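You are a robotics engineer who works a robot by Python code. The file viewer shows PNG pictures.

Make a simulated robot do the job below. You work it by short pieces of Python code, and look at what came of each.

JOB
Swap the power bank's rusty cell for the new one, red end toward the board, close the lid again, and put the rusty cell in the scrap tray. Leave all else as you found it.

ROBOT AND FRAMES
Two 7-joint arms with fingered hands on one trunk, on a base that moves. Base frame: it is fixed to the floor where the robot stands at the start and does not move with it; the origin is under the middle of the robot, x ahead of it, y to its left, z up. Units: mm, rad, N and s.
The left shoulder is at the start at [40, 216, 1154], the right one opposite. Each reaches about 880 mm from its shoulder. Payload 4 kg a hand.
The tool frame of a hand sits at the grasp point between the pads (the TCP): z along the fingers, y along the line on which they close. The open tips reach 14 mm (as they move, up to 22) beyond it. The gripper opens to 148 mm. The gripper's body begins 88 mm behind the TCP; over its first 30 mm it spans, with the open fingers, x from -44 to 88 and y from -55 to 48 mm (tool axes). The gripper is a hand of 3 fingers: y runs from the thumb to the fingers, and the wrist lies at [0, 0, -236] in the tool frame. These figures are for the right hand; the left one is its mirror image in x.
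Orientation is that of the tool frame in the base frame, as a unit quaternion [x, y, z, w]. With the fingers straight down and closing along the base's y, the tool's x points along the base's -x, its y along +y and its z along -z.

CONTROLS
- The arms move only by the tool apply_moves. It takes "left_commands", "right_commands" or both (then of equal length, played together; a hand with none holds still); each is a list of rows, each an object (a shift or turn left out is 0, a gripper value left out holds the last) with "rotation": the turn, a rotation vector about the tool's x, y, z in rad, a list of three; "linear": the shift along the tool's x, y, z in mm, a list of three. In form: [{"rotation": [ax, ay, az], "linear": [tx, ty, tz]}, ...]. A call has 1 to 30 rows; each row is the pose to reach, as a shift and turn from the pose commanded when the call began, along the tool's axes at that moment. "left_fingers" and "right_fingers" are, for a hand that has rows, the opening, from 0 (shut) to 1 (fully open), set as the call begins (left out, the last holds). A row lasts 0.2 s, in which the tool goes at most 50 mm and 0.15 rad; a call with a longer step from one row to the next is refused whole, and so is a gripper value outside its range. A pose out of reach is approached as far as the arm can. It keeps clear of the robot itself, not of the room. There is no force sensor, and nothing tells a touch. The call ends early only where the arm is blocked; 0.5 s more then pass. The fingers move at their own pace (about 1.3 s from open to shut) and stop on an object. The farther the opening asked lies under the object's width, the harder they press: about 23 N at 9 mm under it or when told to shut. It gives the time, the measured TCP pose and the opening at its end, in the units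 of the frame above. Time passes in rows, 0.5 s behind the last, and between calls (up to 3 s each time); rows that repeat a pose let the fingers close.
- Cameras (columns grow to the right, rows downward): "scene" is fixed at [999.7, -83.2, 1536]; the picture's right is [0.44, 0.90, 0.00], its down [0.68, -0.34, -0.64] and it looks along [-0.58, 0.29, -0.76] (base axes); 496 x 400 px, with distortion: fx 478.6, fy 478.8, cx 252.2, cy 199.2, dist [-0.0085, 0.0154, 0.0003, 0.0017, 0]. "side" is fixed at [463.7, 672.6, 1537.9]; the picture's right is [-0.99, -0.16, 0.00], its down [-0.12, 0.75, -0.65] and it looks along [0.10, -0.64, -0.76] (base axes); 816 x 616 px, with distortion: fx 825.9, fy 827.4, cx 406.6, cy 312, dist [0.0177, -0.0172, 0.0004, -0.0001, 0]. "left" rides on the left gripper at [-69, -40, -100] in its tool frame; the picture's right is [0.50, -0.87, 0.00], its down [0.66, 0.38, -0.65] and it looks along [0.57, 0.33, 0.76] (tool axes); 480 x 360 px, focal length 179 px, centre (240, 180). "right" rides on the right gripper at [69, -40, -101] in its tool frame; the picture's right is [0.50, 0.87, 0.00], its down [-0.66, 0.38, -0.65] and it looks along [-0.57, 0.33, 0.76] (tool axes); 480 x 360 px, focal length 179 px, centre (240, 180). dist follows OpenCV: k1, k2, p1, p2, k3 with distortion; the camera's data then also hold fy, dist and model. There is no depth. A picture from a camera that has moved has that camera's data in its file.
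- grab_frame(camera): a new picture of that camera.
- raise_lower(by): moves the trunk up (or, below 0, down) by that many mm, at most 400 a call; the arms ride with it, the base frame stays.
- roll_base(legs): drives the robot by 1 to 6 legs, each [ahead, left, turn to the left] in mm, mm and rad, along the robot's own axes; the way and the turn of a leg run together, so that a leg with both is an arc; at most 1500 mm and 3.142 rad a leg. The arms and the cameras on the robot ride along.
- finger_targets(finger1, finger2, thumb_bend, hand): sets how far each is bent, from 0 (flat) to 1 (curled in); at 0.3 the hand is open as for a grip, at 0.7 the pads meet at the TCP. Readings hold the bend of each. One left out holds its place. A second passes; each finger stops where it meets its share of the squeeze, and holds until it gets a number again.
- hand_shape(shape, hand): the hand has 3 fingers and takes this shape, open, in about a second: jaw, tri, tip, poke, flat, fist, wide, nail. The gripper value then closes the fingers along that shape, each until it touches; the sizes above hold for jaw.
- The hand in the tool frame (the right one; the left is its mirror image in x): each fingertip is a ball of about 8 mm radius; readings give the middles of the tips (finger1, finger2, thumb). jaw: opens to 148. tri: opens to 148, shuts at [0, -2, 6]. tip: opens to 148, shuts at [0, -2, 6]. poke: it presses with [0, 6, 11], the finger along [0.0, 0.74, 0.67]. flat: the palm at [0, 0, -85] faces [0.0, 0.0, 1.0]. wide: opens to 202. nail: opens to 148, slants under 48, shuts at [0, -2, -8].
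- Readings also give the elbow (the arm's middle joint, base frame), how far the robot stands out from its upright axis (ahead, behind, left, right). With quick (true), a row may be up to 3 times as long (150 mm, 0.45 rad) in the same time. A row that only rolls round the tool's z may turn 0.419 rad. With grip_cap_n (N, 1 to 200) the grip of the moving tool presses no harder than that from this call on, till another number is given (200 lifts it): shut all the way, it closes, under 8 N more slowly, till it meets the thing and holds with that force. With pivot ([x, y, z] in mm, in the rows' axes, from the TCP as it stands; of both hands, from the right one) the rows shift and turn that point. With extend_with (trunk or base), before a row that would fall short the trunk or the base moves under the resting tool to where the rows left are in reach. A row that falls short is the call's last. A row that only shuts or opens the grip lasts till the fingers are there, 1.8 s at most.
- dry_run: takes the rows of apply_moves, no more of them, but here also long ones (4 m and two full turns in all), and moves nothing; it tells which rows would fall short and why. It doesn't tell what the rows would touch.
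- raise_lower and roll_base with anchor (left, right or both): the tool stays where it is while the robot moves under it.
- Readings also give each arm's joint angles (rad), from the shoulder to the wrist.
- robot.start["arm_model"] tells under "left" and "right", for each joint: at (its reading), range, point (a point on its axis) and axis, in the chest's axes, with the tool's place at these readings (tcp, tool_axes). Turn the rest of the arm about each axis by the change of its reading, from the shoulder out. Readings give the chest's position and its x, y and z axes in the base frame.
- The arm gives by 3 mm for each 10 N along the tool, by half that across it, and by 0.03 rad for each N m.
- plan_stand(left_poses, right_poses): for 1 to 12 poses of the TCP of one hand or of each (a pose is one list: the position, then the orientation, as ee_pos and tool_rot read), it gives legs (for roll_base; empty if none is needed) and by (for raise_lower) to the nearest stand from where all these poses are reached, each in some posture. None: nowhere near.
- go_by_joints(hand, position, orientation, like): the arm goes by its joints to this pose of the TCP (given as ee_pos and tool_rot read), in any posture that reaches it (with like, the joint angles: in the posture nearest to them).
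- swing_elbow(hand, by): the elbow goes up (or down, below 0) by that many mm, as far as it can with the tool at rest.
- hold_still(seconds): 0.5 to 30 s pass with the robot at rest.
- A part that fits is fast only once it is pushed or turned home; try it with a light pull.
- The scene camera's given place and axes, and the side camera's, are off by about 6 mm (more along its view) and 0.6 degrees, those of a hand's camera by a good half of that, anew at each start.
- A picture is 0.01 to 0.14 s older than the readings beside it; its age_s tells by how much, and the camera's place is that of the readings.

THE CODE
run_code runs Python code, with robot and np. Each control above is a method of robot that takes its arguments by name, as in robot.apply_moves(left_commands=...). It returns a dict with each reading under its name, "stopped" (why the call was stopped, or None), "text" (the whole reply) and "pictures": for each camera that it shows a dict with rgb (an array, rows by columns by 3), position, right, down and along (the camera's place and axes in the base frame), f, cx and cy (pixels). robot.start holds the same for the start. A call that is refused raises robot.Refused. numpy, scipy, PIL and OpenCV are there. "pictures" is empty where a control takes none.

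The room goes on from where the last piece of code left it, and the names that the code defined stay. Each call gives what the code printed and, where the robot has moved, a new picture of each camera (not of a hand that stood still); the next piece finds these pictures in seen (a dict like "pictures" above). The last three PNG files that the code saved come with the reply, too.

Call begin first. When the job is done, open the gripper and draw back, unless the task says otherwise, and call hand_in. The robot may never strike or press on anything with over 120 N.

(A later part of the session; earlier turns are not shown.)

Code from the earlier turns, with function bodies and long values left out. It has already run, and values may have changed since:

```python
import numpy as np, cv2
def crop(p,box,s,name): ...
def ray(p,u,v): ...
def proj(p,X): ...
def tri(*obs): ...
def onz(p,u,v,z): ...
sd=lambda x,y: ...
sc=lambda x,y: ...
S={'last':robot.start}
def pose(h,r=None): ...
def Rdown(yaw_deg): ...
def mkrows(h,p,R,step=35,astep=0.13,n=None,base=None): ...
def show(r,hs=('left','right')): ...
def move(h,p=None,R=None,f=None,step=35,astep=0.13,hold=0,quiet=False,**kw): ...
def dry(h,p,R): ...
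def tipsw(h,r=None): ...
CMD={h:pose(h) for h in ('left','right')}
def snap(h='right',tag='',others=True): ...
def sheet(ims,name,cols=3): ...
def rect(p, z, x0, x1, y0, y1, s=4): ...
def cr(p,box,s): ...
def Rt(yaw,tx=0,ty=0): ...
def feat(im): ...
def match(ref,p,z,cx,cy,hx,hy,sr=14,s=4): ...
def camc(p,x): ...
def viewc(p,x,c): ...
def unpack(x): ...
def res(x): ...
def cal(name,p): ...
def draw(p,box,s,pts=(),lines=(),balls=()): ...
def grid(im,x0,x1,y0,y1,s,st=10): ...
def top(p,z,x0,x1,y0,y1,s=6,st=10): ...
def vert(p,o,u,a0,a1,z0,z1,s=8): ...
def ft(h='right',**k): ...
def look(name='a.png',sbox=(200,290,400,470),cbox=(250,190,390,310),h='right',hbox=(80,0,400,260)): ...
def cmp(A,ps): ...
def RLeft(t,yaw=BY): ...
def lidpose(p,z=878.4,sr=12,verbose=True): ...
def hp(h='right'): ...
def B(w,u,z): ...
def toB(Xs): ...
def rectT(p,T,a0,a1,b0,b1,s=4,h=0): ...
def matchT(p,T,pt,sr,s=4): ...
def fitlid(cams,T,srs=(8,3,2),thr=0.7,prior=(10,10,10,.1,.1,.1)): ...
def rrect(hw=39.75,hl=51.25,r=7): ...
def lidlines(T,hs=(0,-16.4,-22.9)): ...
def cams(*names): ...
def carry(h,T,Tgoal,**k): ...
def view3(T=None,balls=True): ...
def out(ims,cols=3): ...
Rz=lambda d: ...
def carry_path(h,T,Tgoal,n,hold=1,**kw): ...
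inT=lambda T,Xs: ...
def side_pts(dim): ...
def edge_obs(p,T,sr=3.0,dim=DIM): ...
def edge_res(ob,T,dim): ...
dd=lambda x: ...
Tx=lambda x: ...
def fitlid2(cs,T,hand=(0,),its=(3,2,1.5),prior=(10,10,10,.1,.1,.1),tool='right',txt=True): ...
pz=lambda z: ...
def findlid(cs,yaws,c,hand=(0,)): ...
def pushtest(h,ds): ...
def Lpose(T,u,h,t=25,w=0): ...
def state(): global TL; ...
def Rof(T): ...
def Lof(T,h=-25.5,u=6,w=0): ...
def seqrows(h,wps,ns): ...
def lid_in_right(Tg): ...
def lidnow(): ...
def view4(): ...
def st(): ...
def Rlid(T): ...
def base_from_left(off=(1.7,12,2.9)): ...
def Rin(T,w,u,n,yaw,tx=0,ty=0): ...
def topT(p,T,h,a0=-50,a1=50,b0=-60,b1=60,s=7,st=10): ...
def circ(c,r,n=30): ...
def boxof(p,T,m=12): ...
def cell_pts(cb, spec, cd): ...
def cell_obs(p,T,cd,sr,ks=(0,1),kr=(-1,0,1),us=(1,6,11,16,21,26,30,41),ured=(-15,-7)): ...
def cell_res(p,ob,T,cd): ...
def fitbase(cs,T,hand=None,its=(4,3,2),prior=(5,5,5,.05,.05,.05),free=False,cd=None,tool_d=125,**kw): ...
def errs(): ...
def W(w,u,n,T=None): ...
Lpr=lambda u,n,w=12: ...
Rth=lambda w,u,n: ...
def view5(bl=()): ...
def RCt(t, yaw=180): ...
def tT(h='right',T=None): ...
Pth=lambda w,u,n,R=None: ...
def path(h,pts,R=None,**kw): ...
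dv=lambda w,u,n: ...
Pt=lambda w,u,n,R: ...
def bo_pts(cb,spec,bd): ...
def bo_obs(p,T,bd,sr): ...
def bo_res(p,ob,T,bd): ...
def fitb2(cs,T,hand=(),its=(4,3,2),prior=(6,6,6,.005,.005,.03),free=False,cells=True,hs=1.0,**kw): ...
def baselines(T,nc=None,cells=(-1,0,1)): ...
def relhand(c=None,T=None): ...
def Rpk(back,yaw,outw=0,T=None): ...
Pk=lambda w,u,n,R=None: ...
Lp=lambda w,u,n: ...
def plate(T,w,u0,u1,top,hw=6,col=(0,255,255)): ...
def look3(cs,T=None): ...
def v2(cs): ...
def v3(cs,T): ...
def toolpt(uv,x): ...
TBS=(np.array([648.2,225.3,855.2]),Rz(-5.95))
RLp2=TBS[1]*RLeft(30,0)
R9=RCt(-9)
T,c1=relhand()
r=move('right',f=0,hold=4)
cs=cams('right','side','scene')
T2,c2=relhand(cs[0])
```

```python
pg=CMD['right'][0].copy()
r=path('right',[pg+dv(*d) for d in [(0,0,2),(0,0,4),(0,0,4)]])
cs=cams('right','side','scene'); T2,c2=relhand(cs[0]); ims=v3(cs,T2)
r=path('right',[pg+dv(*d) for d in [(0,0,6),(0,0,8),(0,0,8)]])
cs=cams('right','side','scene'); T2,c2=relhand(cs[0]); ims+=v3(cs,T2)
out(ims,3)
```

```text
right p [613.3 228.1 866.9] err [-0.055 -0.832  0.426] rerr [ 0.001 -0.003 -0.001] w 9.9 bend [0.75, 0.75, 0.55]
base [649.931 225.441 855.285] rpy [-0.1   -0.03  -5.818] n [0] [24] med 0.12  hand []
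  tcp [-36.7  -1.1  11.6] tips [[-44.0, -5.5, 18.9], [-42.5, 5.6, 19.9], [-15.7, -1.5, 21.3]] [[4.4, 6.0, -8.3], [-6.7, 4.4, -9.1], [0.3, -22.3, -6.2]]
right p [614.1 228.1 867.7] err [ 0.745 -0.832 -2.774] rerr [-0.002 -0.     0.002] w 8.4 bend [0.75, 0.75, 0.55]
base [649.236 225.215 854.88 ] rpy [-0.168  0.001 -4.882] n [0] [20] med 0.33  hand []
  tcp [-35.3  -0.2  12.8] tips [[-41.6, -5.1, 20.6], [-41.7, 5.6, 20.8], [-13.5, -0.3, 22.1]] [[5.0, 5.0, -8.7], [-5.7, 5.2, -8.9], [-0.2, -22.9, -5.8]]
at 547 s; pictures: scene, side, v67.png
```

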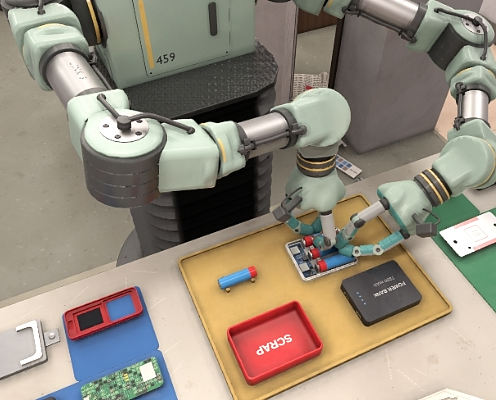

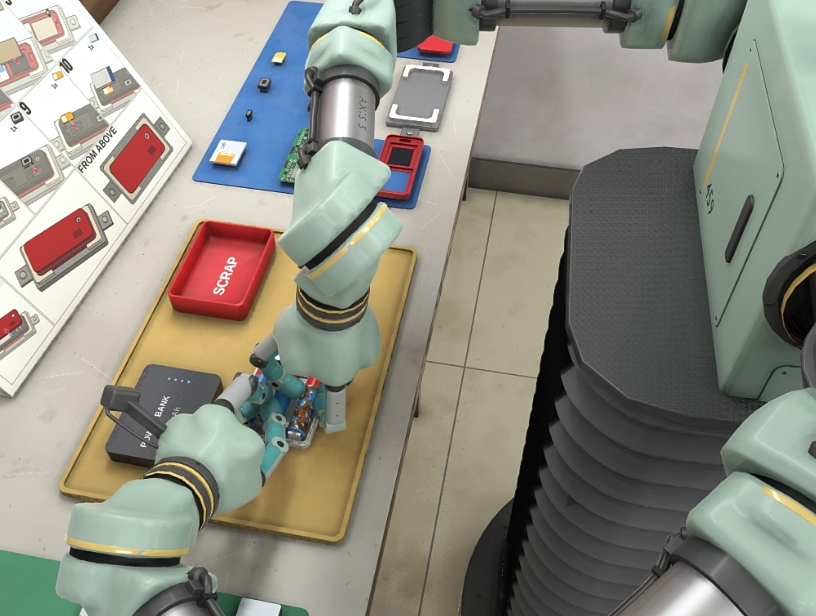

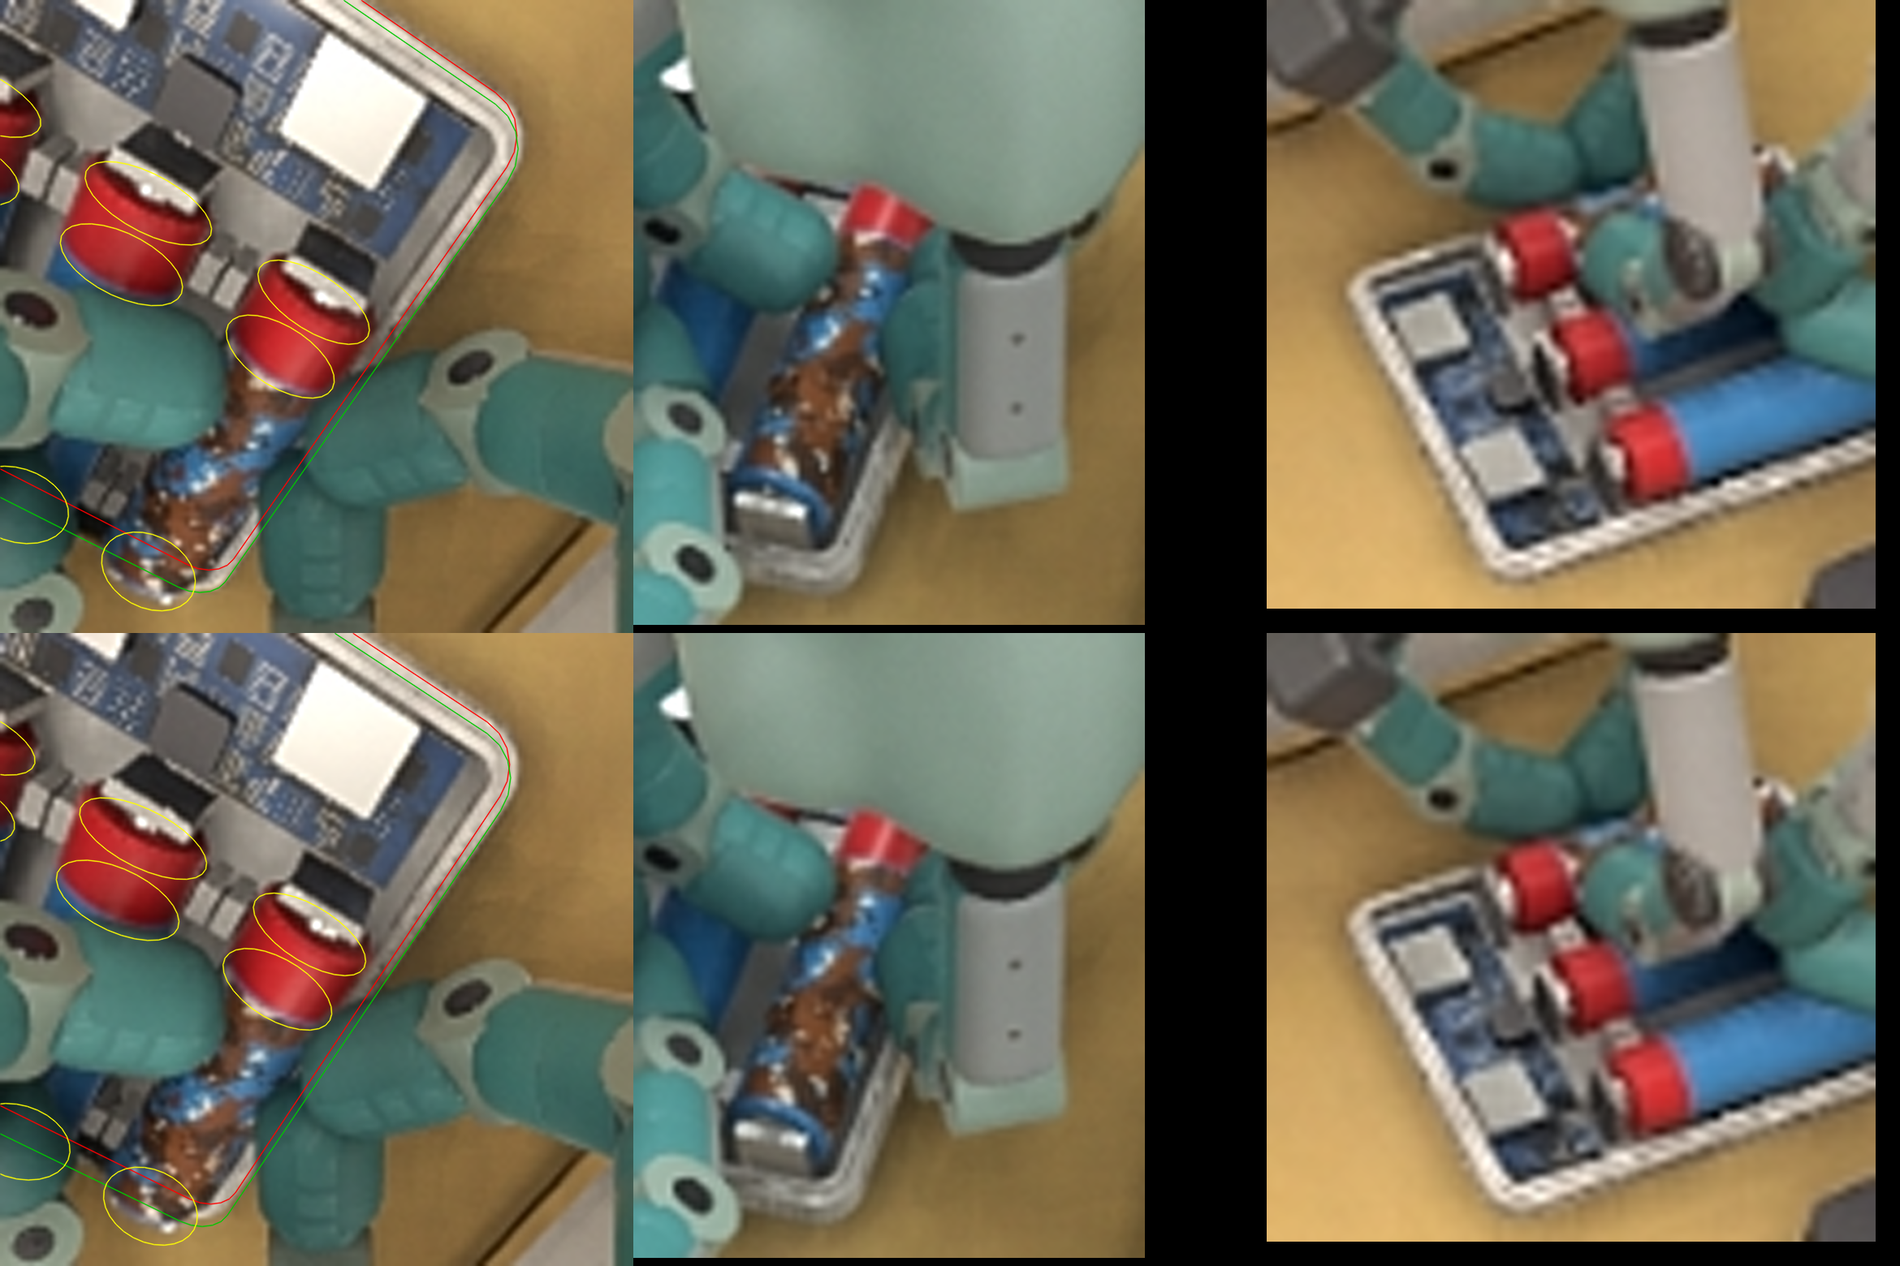

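```python
r=move('left',Lp(10,31.5,17.5),RLp2,hold=1); print(tT('left'))
cs=cams('right','side','scene'); T2,c2=relhand(cs[0]); ims=v3(cs,T2); print(pose('right')[0]-CMD['right'][0])
r=path('right',[pg+dv(*d) for d in [(0,0,9),(0,0,10),(0,0,10)]])
cs=cams('right','side','scene'); T2,c2=relhand(cs[0]); ims+=v3(cs,T2)
out(ims,3)
```

```text
left p [663.7 258.9 885.6] err [ 1.638 -0.042  7.185] rerr [-0.002 -0.008 -0.002] w 0.0 bend [0.71, 0.71, 0.7]
[[16.9, 28.7, 28.3], [7.0, 30.6, 29.4], [12.1, 25.3, 35.0]]
base [647.817 223.418 860.128] rpy [-0.03   0.004 -5.233] n [0] [23] med 0.12  hand []
  tcp [-35.4   1.4  13.4] tips [[-37.7, -4.3, 19.7], [-38.5, 7.9, 20.0], [-25.8, 1.3, 23.8]] [[5.7, 1.2, -6.6], [-6.5, 2.1, -7.1], [0.0, -11.1, -8.8]]
[-0.655 -0.932  3.026]
right p [613.2 227.6 873.1] err [-0.155 -1.332  0.626] rerr [ 0.001 -0.     0.005] w 0.2 bend [0.75, 0.75, 0.64]
base [649.192 224.083 853.129] rpy [-0.005 -0.001 -5.191] n [0] [23] med 0.14  hand []
  tcp [-36.2   0.2  20. ] tips [[-39.8, -4.9, 26.8], [-39.8, 5.4, 27.6], [-29.6, -0.0, 28.7]] [[5.2, 2.5, -7.3], [-5.1, 2.4, -8.1], [0.2, -7.9, -7.6]]
at 549 s; pictures: scene, right, side, v68.png
```

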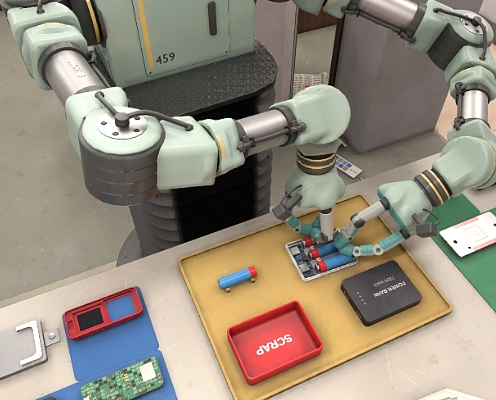

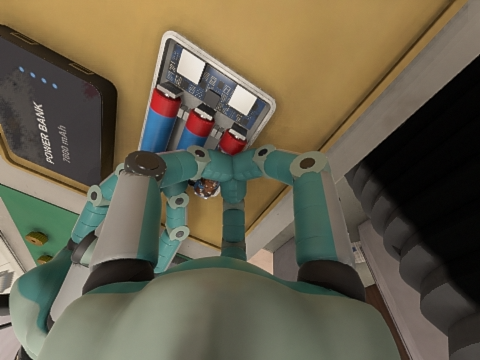

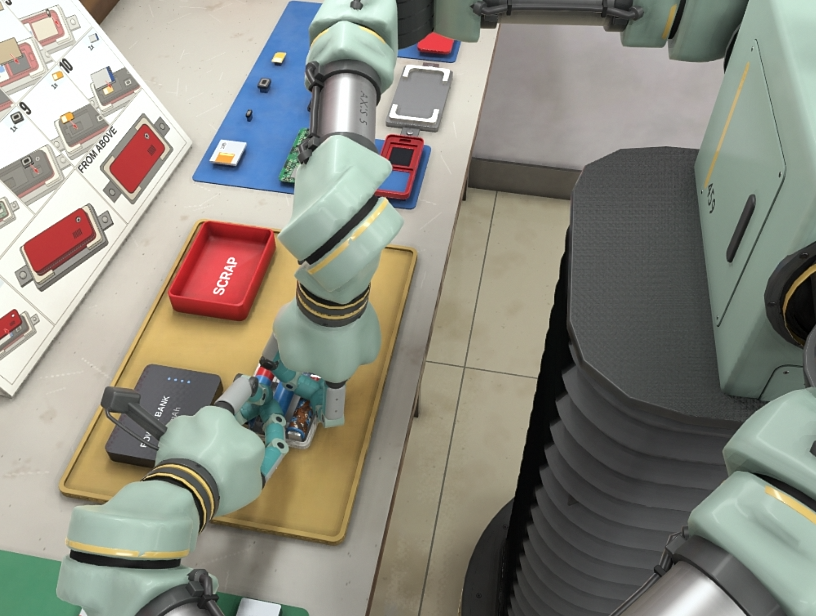

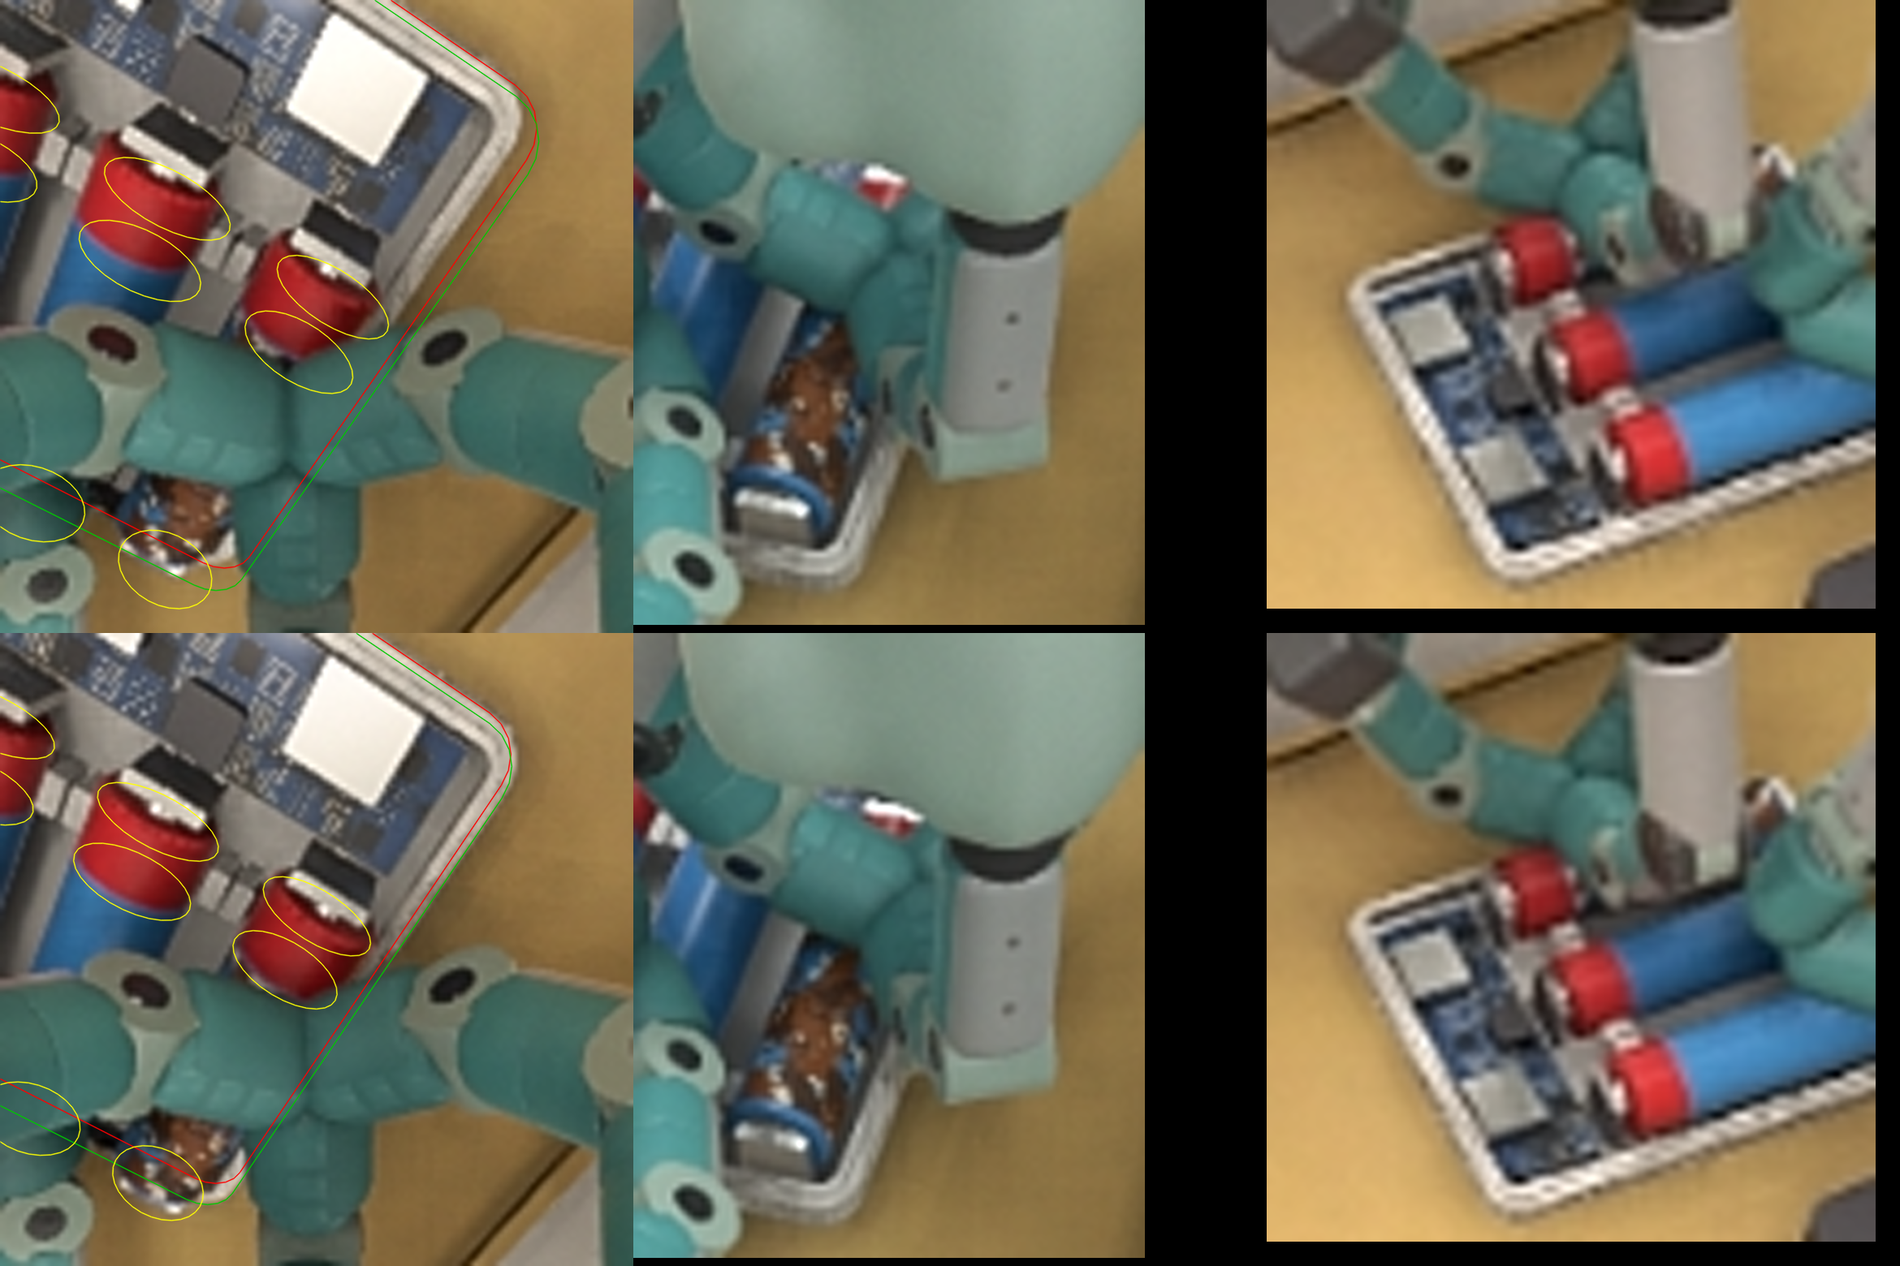

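```python
r=move('right',CMD['right'][0]+[0,0,6],f=0.27,hold=2)
TBS=(np.array([648.0,224.7,855.2]),Rz(-5.2))
R10=RCt(-10)
r=move('right',Pt(-14.5,-1,28,R10),R10,f=0.2,hold=3)
T,c1=relhand()
r=move('right',Pt(-14.5,-1,21,R10),R10,hold=0)
r=move('right',Pt(-14.3,-1,17.8,R10),R10,hold=1)
T,c1=relhand()
r=move('right',f=0,hold=3)
cs=cams('right','side','scene')
T2,c2=relhand(cs[0])
out([draw(c1,(170,80,300,210),6,lines=baselines(T))]+v3(cs,T2),2)
```

```text
right p [613.  228.4 879.5] err [-0.355 -0.532  1.026] rerr [ 0.001 -0.     0.005] w 45.0 bend [0.64, 0.64, 0.52]
right p [612.3 226.7 872.8] err [-0.416 -0.207  0.992] rerr [-0.002  0.    -0.005] w 27.7 bend [0.69, 0.69, 0.56]
base [649.86  224.685 854.44 ] rpy [-0.028 -0.001 -5.365] n [0] [28] med 0.14  hand []
  tcp [-37.6  -1.5  18.4] tips [[-49.0, -19.1, 25.3], [-48.6, 16.9, 26.0], [-17.6, -1.4, 30.8]] [[17.6, 10.0, -8.8], [-18.4, 9.5, -9.5], [-0.1, -21.8, -8.8]]
right p [613.9 226.  866.5] err [ 1.184 -0.907  1.692] rerr [-0.    -0.001 -0.004] w 28.7 bend [0.67, 0.67, 0.55]
right p [614.  225.6 864.8] err [ 1.084 -1.289  3.192] rerr [-0.    -0.004 -0.004] w 28.7 bend [0.67, 0.67, 0.55]
base [649.246 225.456 854.621] rpy [-0.04  -0.012 -5.459] n [0] [25] med 0.12  hand []
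  tcp [-35.1  -3.2  10.2] tips [[-47.5, -22.4, 15.4], [-48.3, 17.1, 16.0], [-14.0, -3.4, 22.9]] [[19.2, 11.3, -7.4], [-20.3, 12.0, -8.1], [0.2, -23.0, -8.8]]
right p [612.8 226.5 866.3] err [-0.116 -0.389  4.692] rerr [-0.    -0.004 -0.007] w 11.6 bend [0.75, 0.75, 0.55]
base [650.498 231.065 854.22 ] rpy [-0.024  0.007 -5.24 ] n [0] [20] med 0.11  hand []
  tcp [-37.1  -8.   12.1] tips [[-44.8, -13.0, 20.4], [-43.8, -1.4, 20.9], [-16.1, -7.9, 23.9]] [[5.0, 6.0, -9.6], [-6.6, 5.0, -9.9], [-0.2, -22.8, -7.9]]
at 553 s; pictures: scene, right, side, v69.png
```

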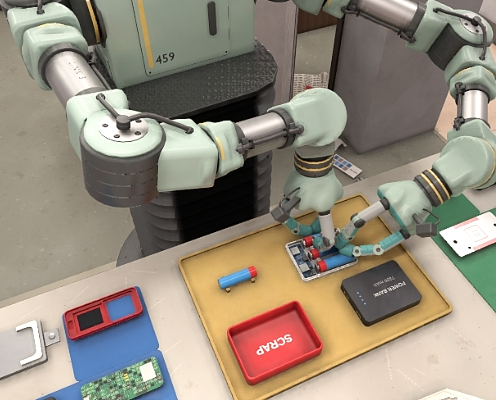

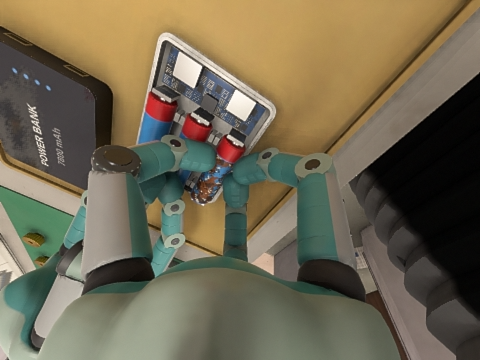

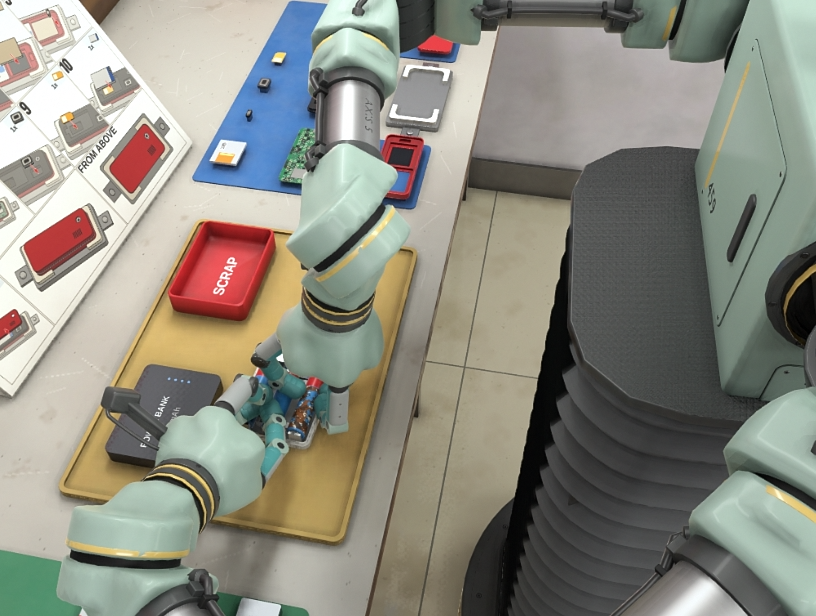

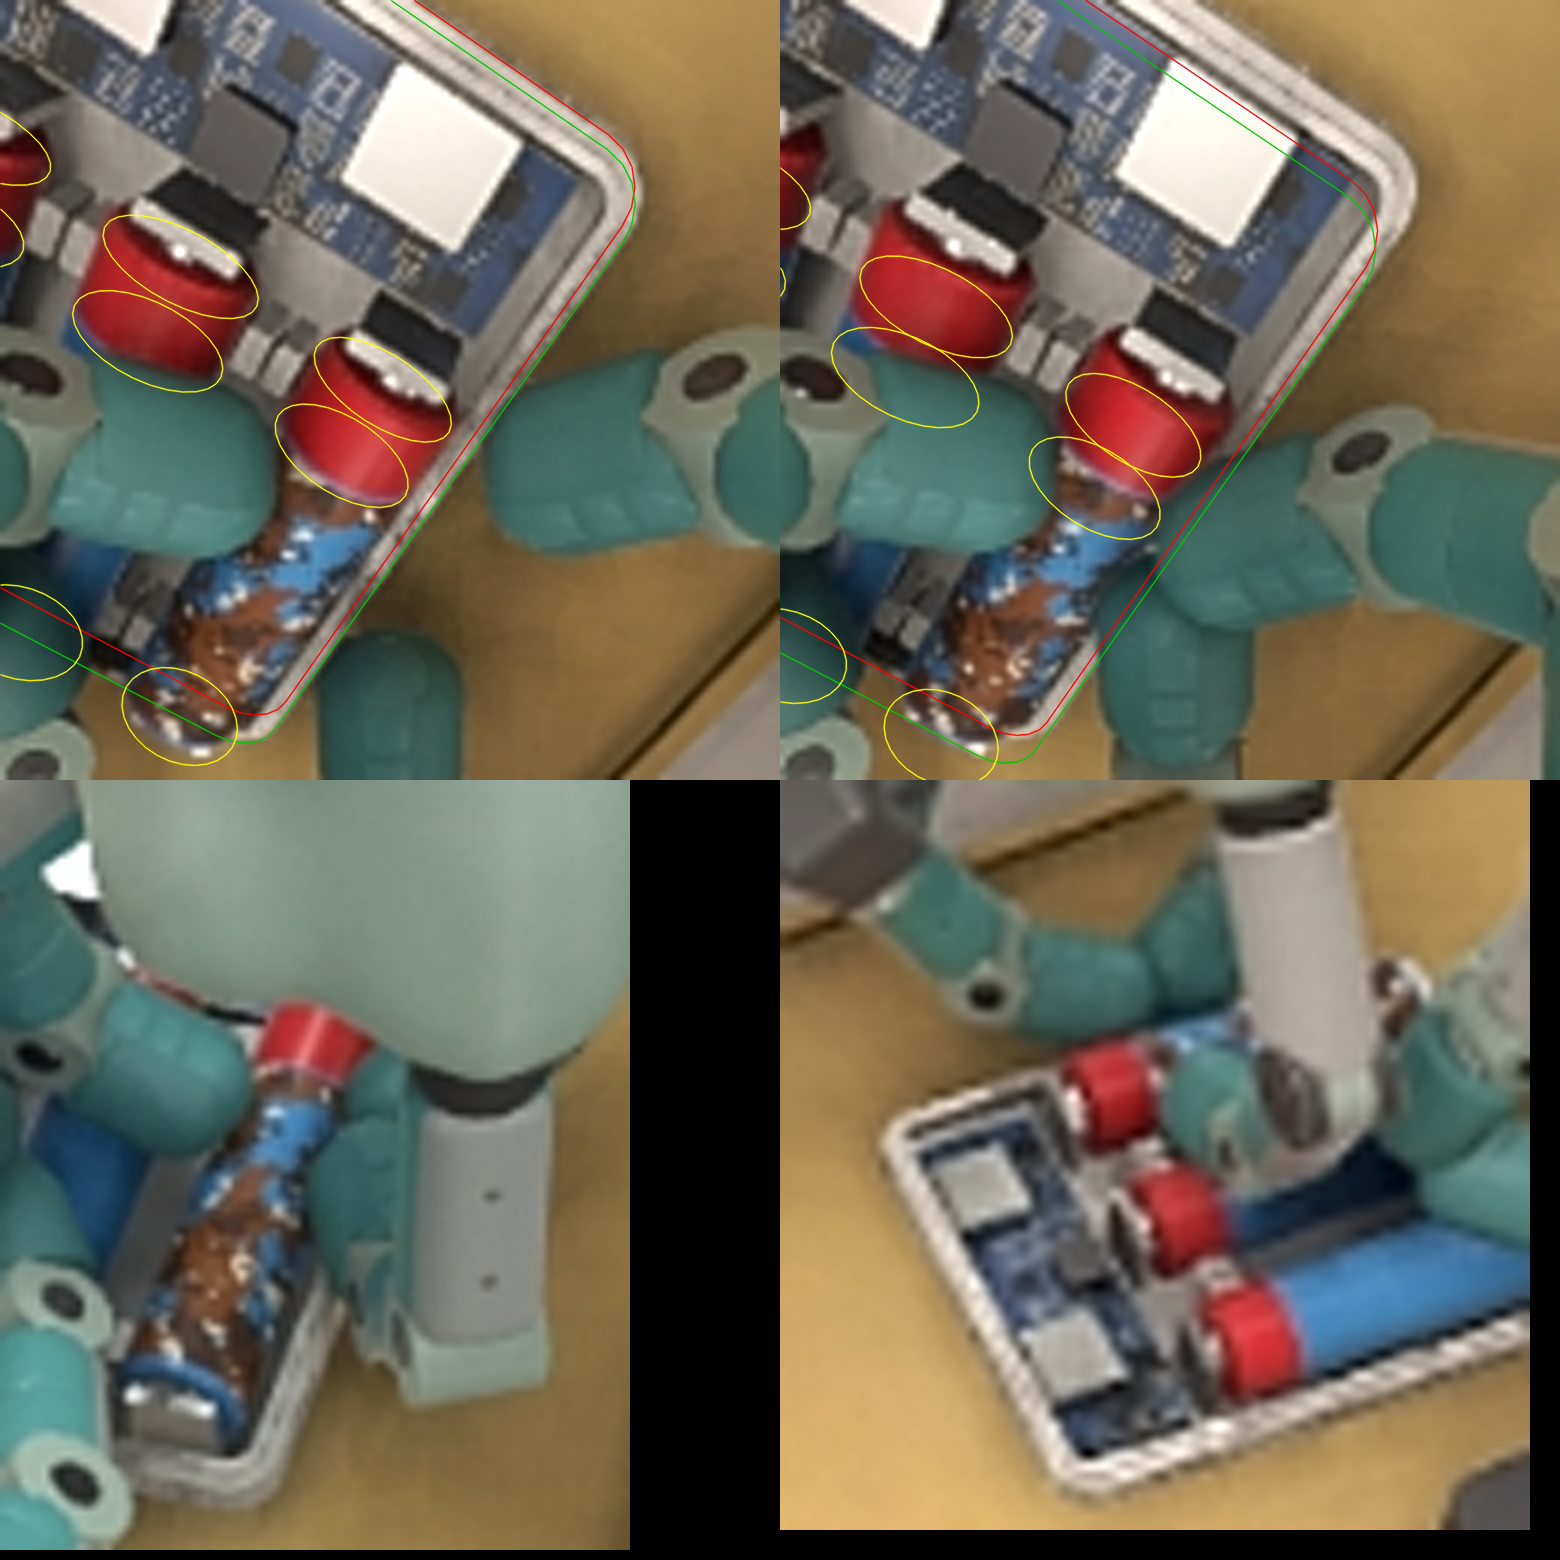

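```python
pg=CMD['right'][0].copy()
r=path('right',[pg+dv(*d) for d in [(0,0,4),(0,0,17),(0,0,17)]]); print(r['right_fingertips'])
cs=cams('right','side','scene'); T2,c2=relhand(cs[0]); ims=v3(cs,T2)
out(ims,3)
```

```text
right p [612.7 226.5 879.2] err [-0.216 -0.389  0.592] rerr [-0.003  0.002 -0.003] w 0.0 bend [0.75, 0.75, 0.61]
[[6.2, 1.4, -7.1], [-6.4, 1.3, -7.0], [-0.7, -12.3, -8.1]]
base [650.126 224.739 855.099] rpy [ 0.002 -0.001 -5.018] n [0] [26] med 0.08  hand []
  tcp [-37.4  -1.5  24.1] tips [[-40.1, -7.7, 30.9], [-39.9, 4.9, 30.8], [-26.7, -0.9, 34.2]] [[6.2, 1.4, -7.1], [-6.4, 1.3, -7.0], [-0.7, -12.3, -8.1]]
at 555 s; pictures: scene, right, side, v70.png
```

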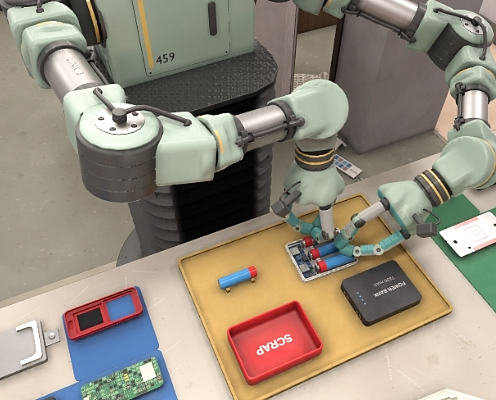

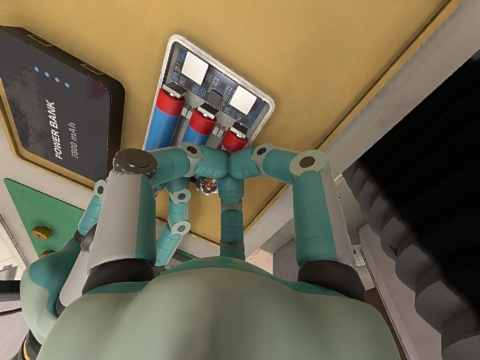

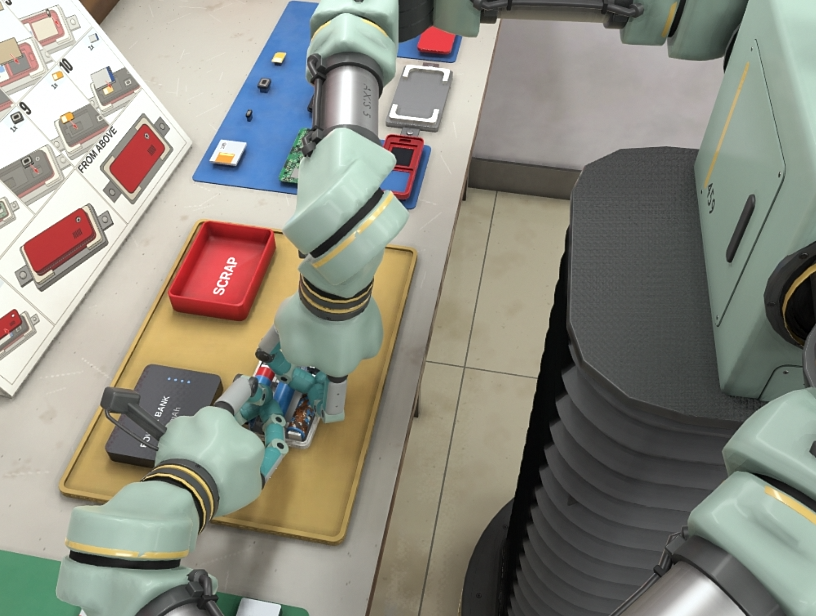

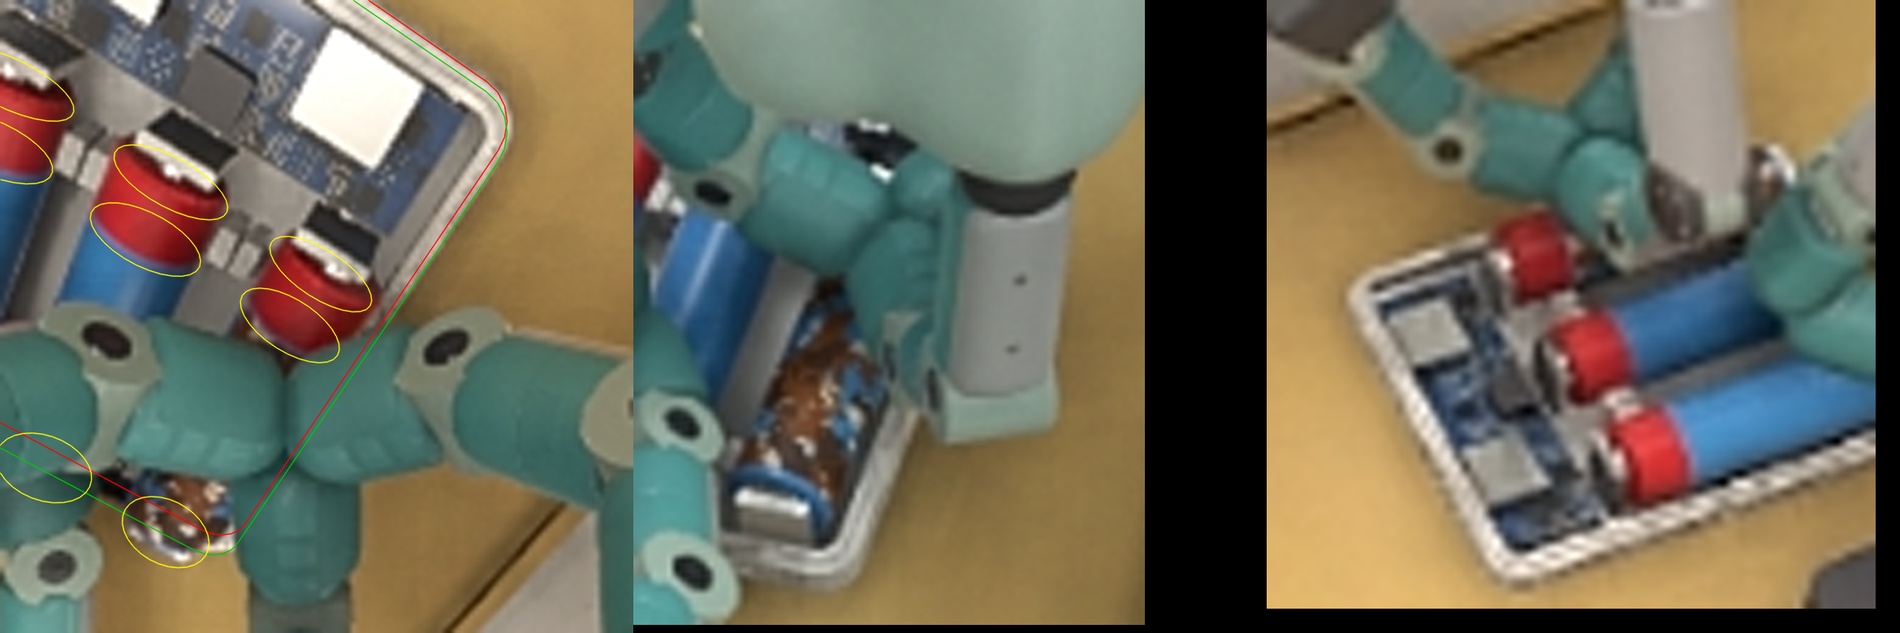

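```python
r=move('right',CMD['right'][0]+[0,-6,6],f=0.27,hold=1)
pl=CMD['left'][0].copy()
r=move('left',pl+[0,0,8],hold=0); r=move('left',pl+[0,0,16],hold=0)
r=move('left',Lp(9,26,33),RLp2,hold=0)
r=move('left',Lp(9,26,26),RLp2,hold=0)
r=move('left',Lp(8.5,27,20),RLp2,hold=0)
r=move('left',Lp(8.5,28,16),RLp2,hold=1); print(tT('left'))
R9=RCt(-8.5)
r=move('right',Pt(-14.5,-2,29,R9),R9,f=0.2,hold=3)
cs=cams('right','side','scene')
T,c1=relhand(cs[0])
out(v3(cs,T),3)
```

```text
right p [613.5 219.5 884.5] err [ 0.584 -1.389 -0.108] rerr [-0.003  0.002 -0.003] w 44.5 bend [0.63, 0.64, 0.51]
left p [663.6 258.9 885.9] err [ 1.538 -0.042 -0.515] rerr [ 0.004  0.002 -0.001] w 0.0 bend [0.71, 0.71, 0.7]
left p [663.1 258.9 893. ] err [ 1.038 -0.042 -1.415] rerr [ 0.005  0.003 -0.002] w 0.0 bend [0.71, 0.71, 0.7]
left p [661.8 254.3 893. ] err [ 1.83   1.174 -0.915] rerr [ 0.005  0.003 -0.002] w 0.0 bend [0.71, 0.71, 0.7]
left p [661.  252.3 886.7] err [ 1.03  -0.826 -0.215] rerr [ 0.004  0.002 -0.001] w 0.0 bend [0.71, 0.71, 0.7]
left p [661.3 253.1 887.4] err [ 1.737 -1.067  6.485] rerr [ 0.    -0.006 -0.003] w 0.0 bend [0.71, 0.71, 0.7]
left p [662.4 253.  885.3] err [ 2.747 -2.163  8.385] rerr [ 0.    -0.008 -0.002] w 0.0 bend [0.71, 0.72, 0.7]
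[[15.8, 23.1, 29.1], [6.7, 24.9, 28.1], [11.7, 19.2, 35.7]]
right p [612.4 224.5 875.4] err [ 0.064 -1.437  2.042] rerr [ 0.     0.002 -0.004] w 28.2 bend [0.68, 0.68, 0.55]
base [649.382 221.294 853.235] rpy [-0.037 -0.001 -5.09 ] n [0] [29] med 0.1  hand []
  tcp [-37.1  -0.1  22.2] tips [[-49.3, -19.4, 29.3], [-49.2, 19.0, 29.3], [-15.8, -0.1, 33.8]] [[19.4, 10.9, -8.8], [-19.0, 11.0, -8.8], [-0.1, -22.8, -8.4]]
at 560 s; pictures: scene, right, left, side, v71.png
```

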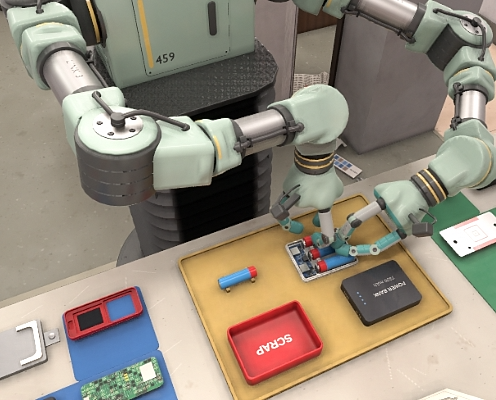

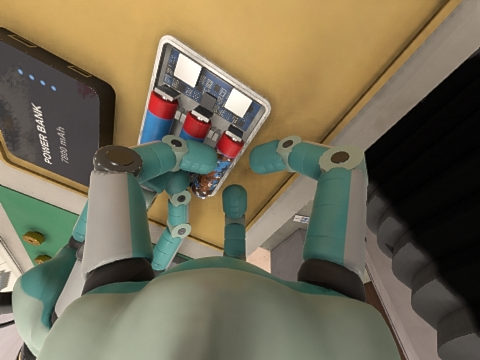

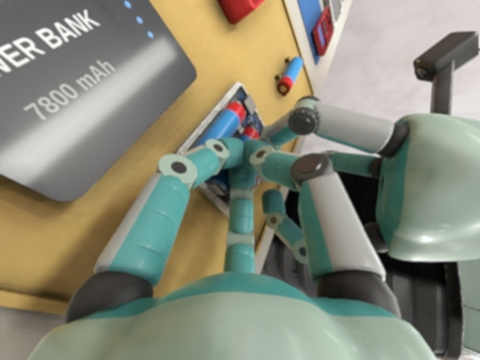

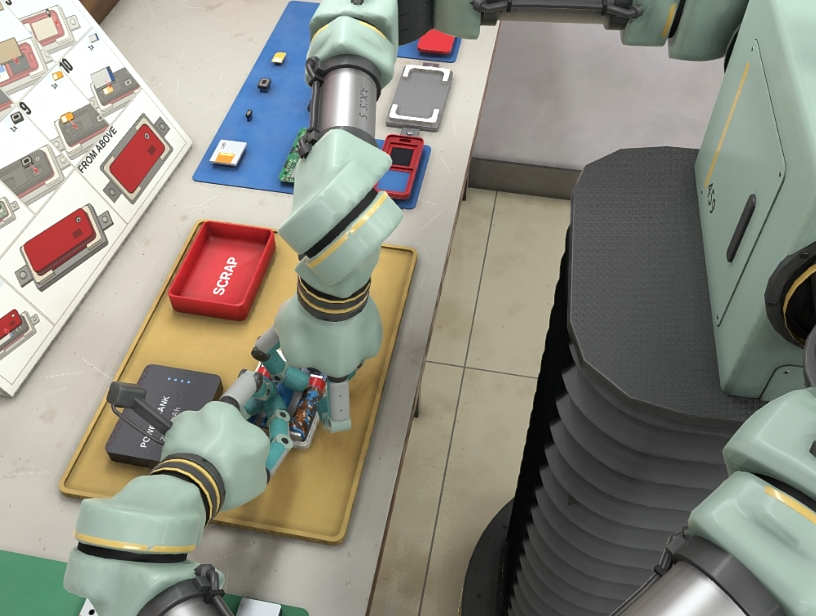

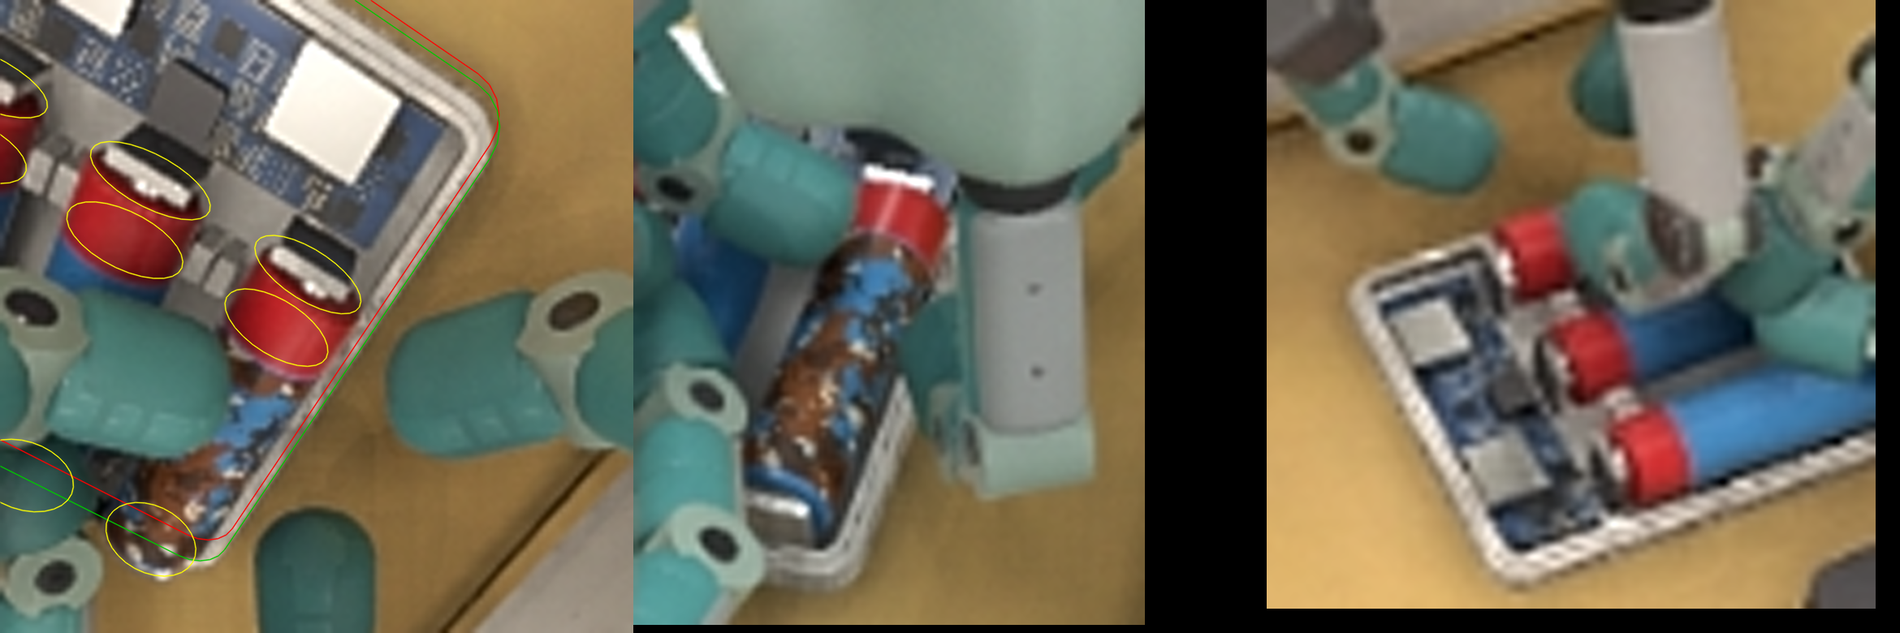

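```python
def relhand(c=None,T=None,pu=1.0):
    c=c or cams('right')[0]
    T,_=fitb2([c],T or TBS,cells=False,prior=(6,pu,6,.003,.003,.02))
    p,R=pose('right')
    print('  tcp',inT(T,p),'tips',tT('right',T),S['last']['right_fingertips'])
    return T,c
r=move('right',Pt(-14.5,-1,21,R9),R9,hold=0)
r=move('right',Pt(-14.3,-1,17.5,R9),R9,hold=1)
T,c1=relhand()
r=move('right',f=0,hold=3)
T,c1=relhand()
pg=CMD['right'][0].copy(); ims=[]
for steps in ([(1.5,0,0),(3,0,0),(4,0,0),(4,0,0),(4,0,0)],[(5.5,0,0),(7,0,0),(7.5,0,0),(7.5,0,0),(7.5,0,0)]):
    r=path('right',[pg+dv(*d) for d in steps])
    cs=cams('right','side','scene'); T2,c2=relhand(cs[0]); ims+=v3(cs,T2)
out(ims,3)
```

```text
right p [614.4 225.3 867.7] err [ 1.974 -1.633  2.342] rerr [-0.    -0.    -0.004] w 29.6 bend [0.67, 0.67, 0.55]
right p [614.1 224.  866.1] err [ 1.474 -2.915  4.242] rerr [ 0.001 -0.002 -0.004] w 30.1 bend [0.67, 0.67, 0.55]
base [649.457 222.431 854.788] rpy [-0.06  -0.014 -5.129] n [0] [23] med 0.1  hand []
  tcp [-35.4  -1.6  11.3] tips [[-47.1, -21.6, 18.6], [-47.6, 18.5, 17.5], [-13.2, -1.4, 22.1]] [[20.0, 10.4, -9.0], [-20.1, 11.3, -7.9], [-0.4, -23.5, -7.4]]
right p [611.6 225.3 866.8] err [-1.026 -1.615  4.942] rerr [-0.    -0.006 -0.006] w 10.8 bend [0.75, 0.75, 0.54]
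base [650.911 225.696 855.288] rpy [-0.007  0.003 -5.045] n [0] [19] med 0.07  hand []
  tcp [-39.1  -3.9  11.5] tips [[-45.4, -8.9, 19.6], [-45.2, 2.0, 19.8], [-17.4, -4.3, 22.3]] [[5.1, 4.9, -9.0], [-5.8, 4.8, -9.1], [0.3, -23.1, -7.3]]
right p [614.5 226.4 866. ] err [-2.109 -0.153  4.142] rerr [-0.001 -0.002 -0.006] w 9.8 bend [0.75, 0.75, 0.55]
base [649.237 224.238 853.423] rpy [-0.101 -0.024 -4.969] n [0] [20] med 0.21  hand []
  tcp [-34.8  -0.9  12.6] tips [[-42.6, -6.2, 20.6], [-41.3, 4.9, 20.8], [-13.0, -1.4, 23.3]] [[5.4, 6.5, -9.1], [-5.7, 5.3, -9.1], [0.3, -23.1, -7.3]]
right p [614.3 226.6 866.5] err [-5.795  0.365  4.642] rerr [ 0.002  0.001 -0.006] w 9.7 bend [0.75, 0.75, 0.55]
base [650.787 224.244 854.076] rpy [-0.016 -0.001 -5.003] n [0] [17] med 0.09  hand []
  tcp [-36.6  -0.8  12.4] tips [[-43.6, -6.2, 19.9], [-43.1, 4.9, 20.7], [-15.5, -1.3, 23.0]] [[5.4, 5.8, -8.4], [-5.7, 5.3, -9.1], [0.3, -22.4, -7.4]]
at 566 s; pictures: scene, right, side, v72.png
```

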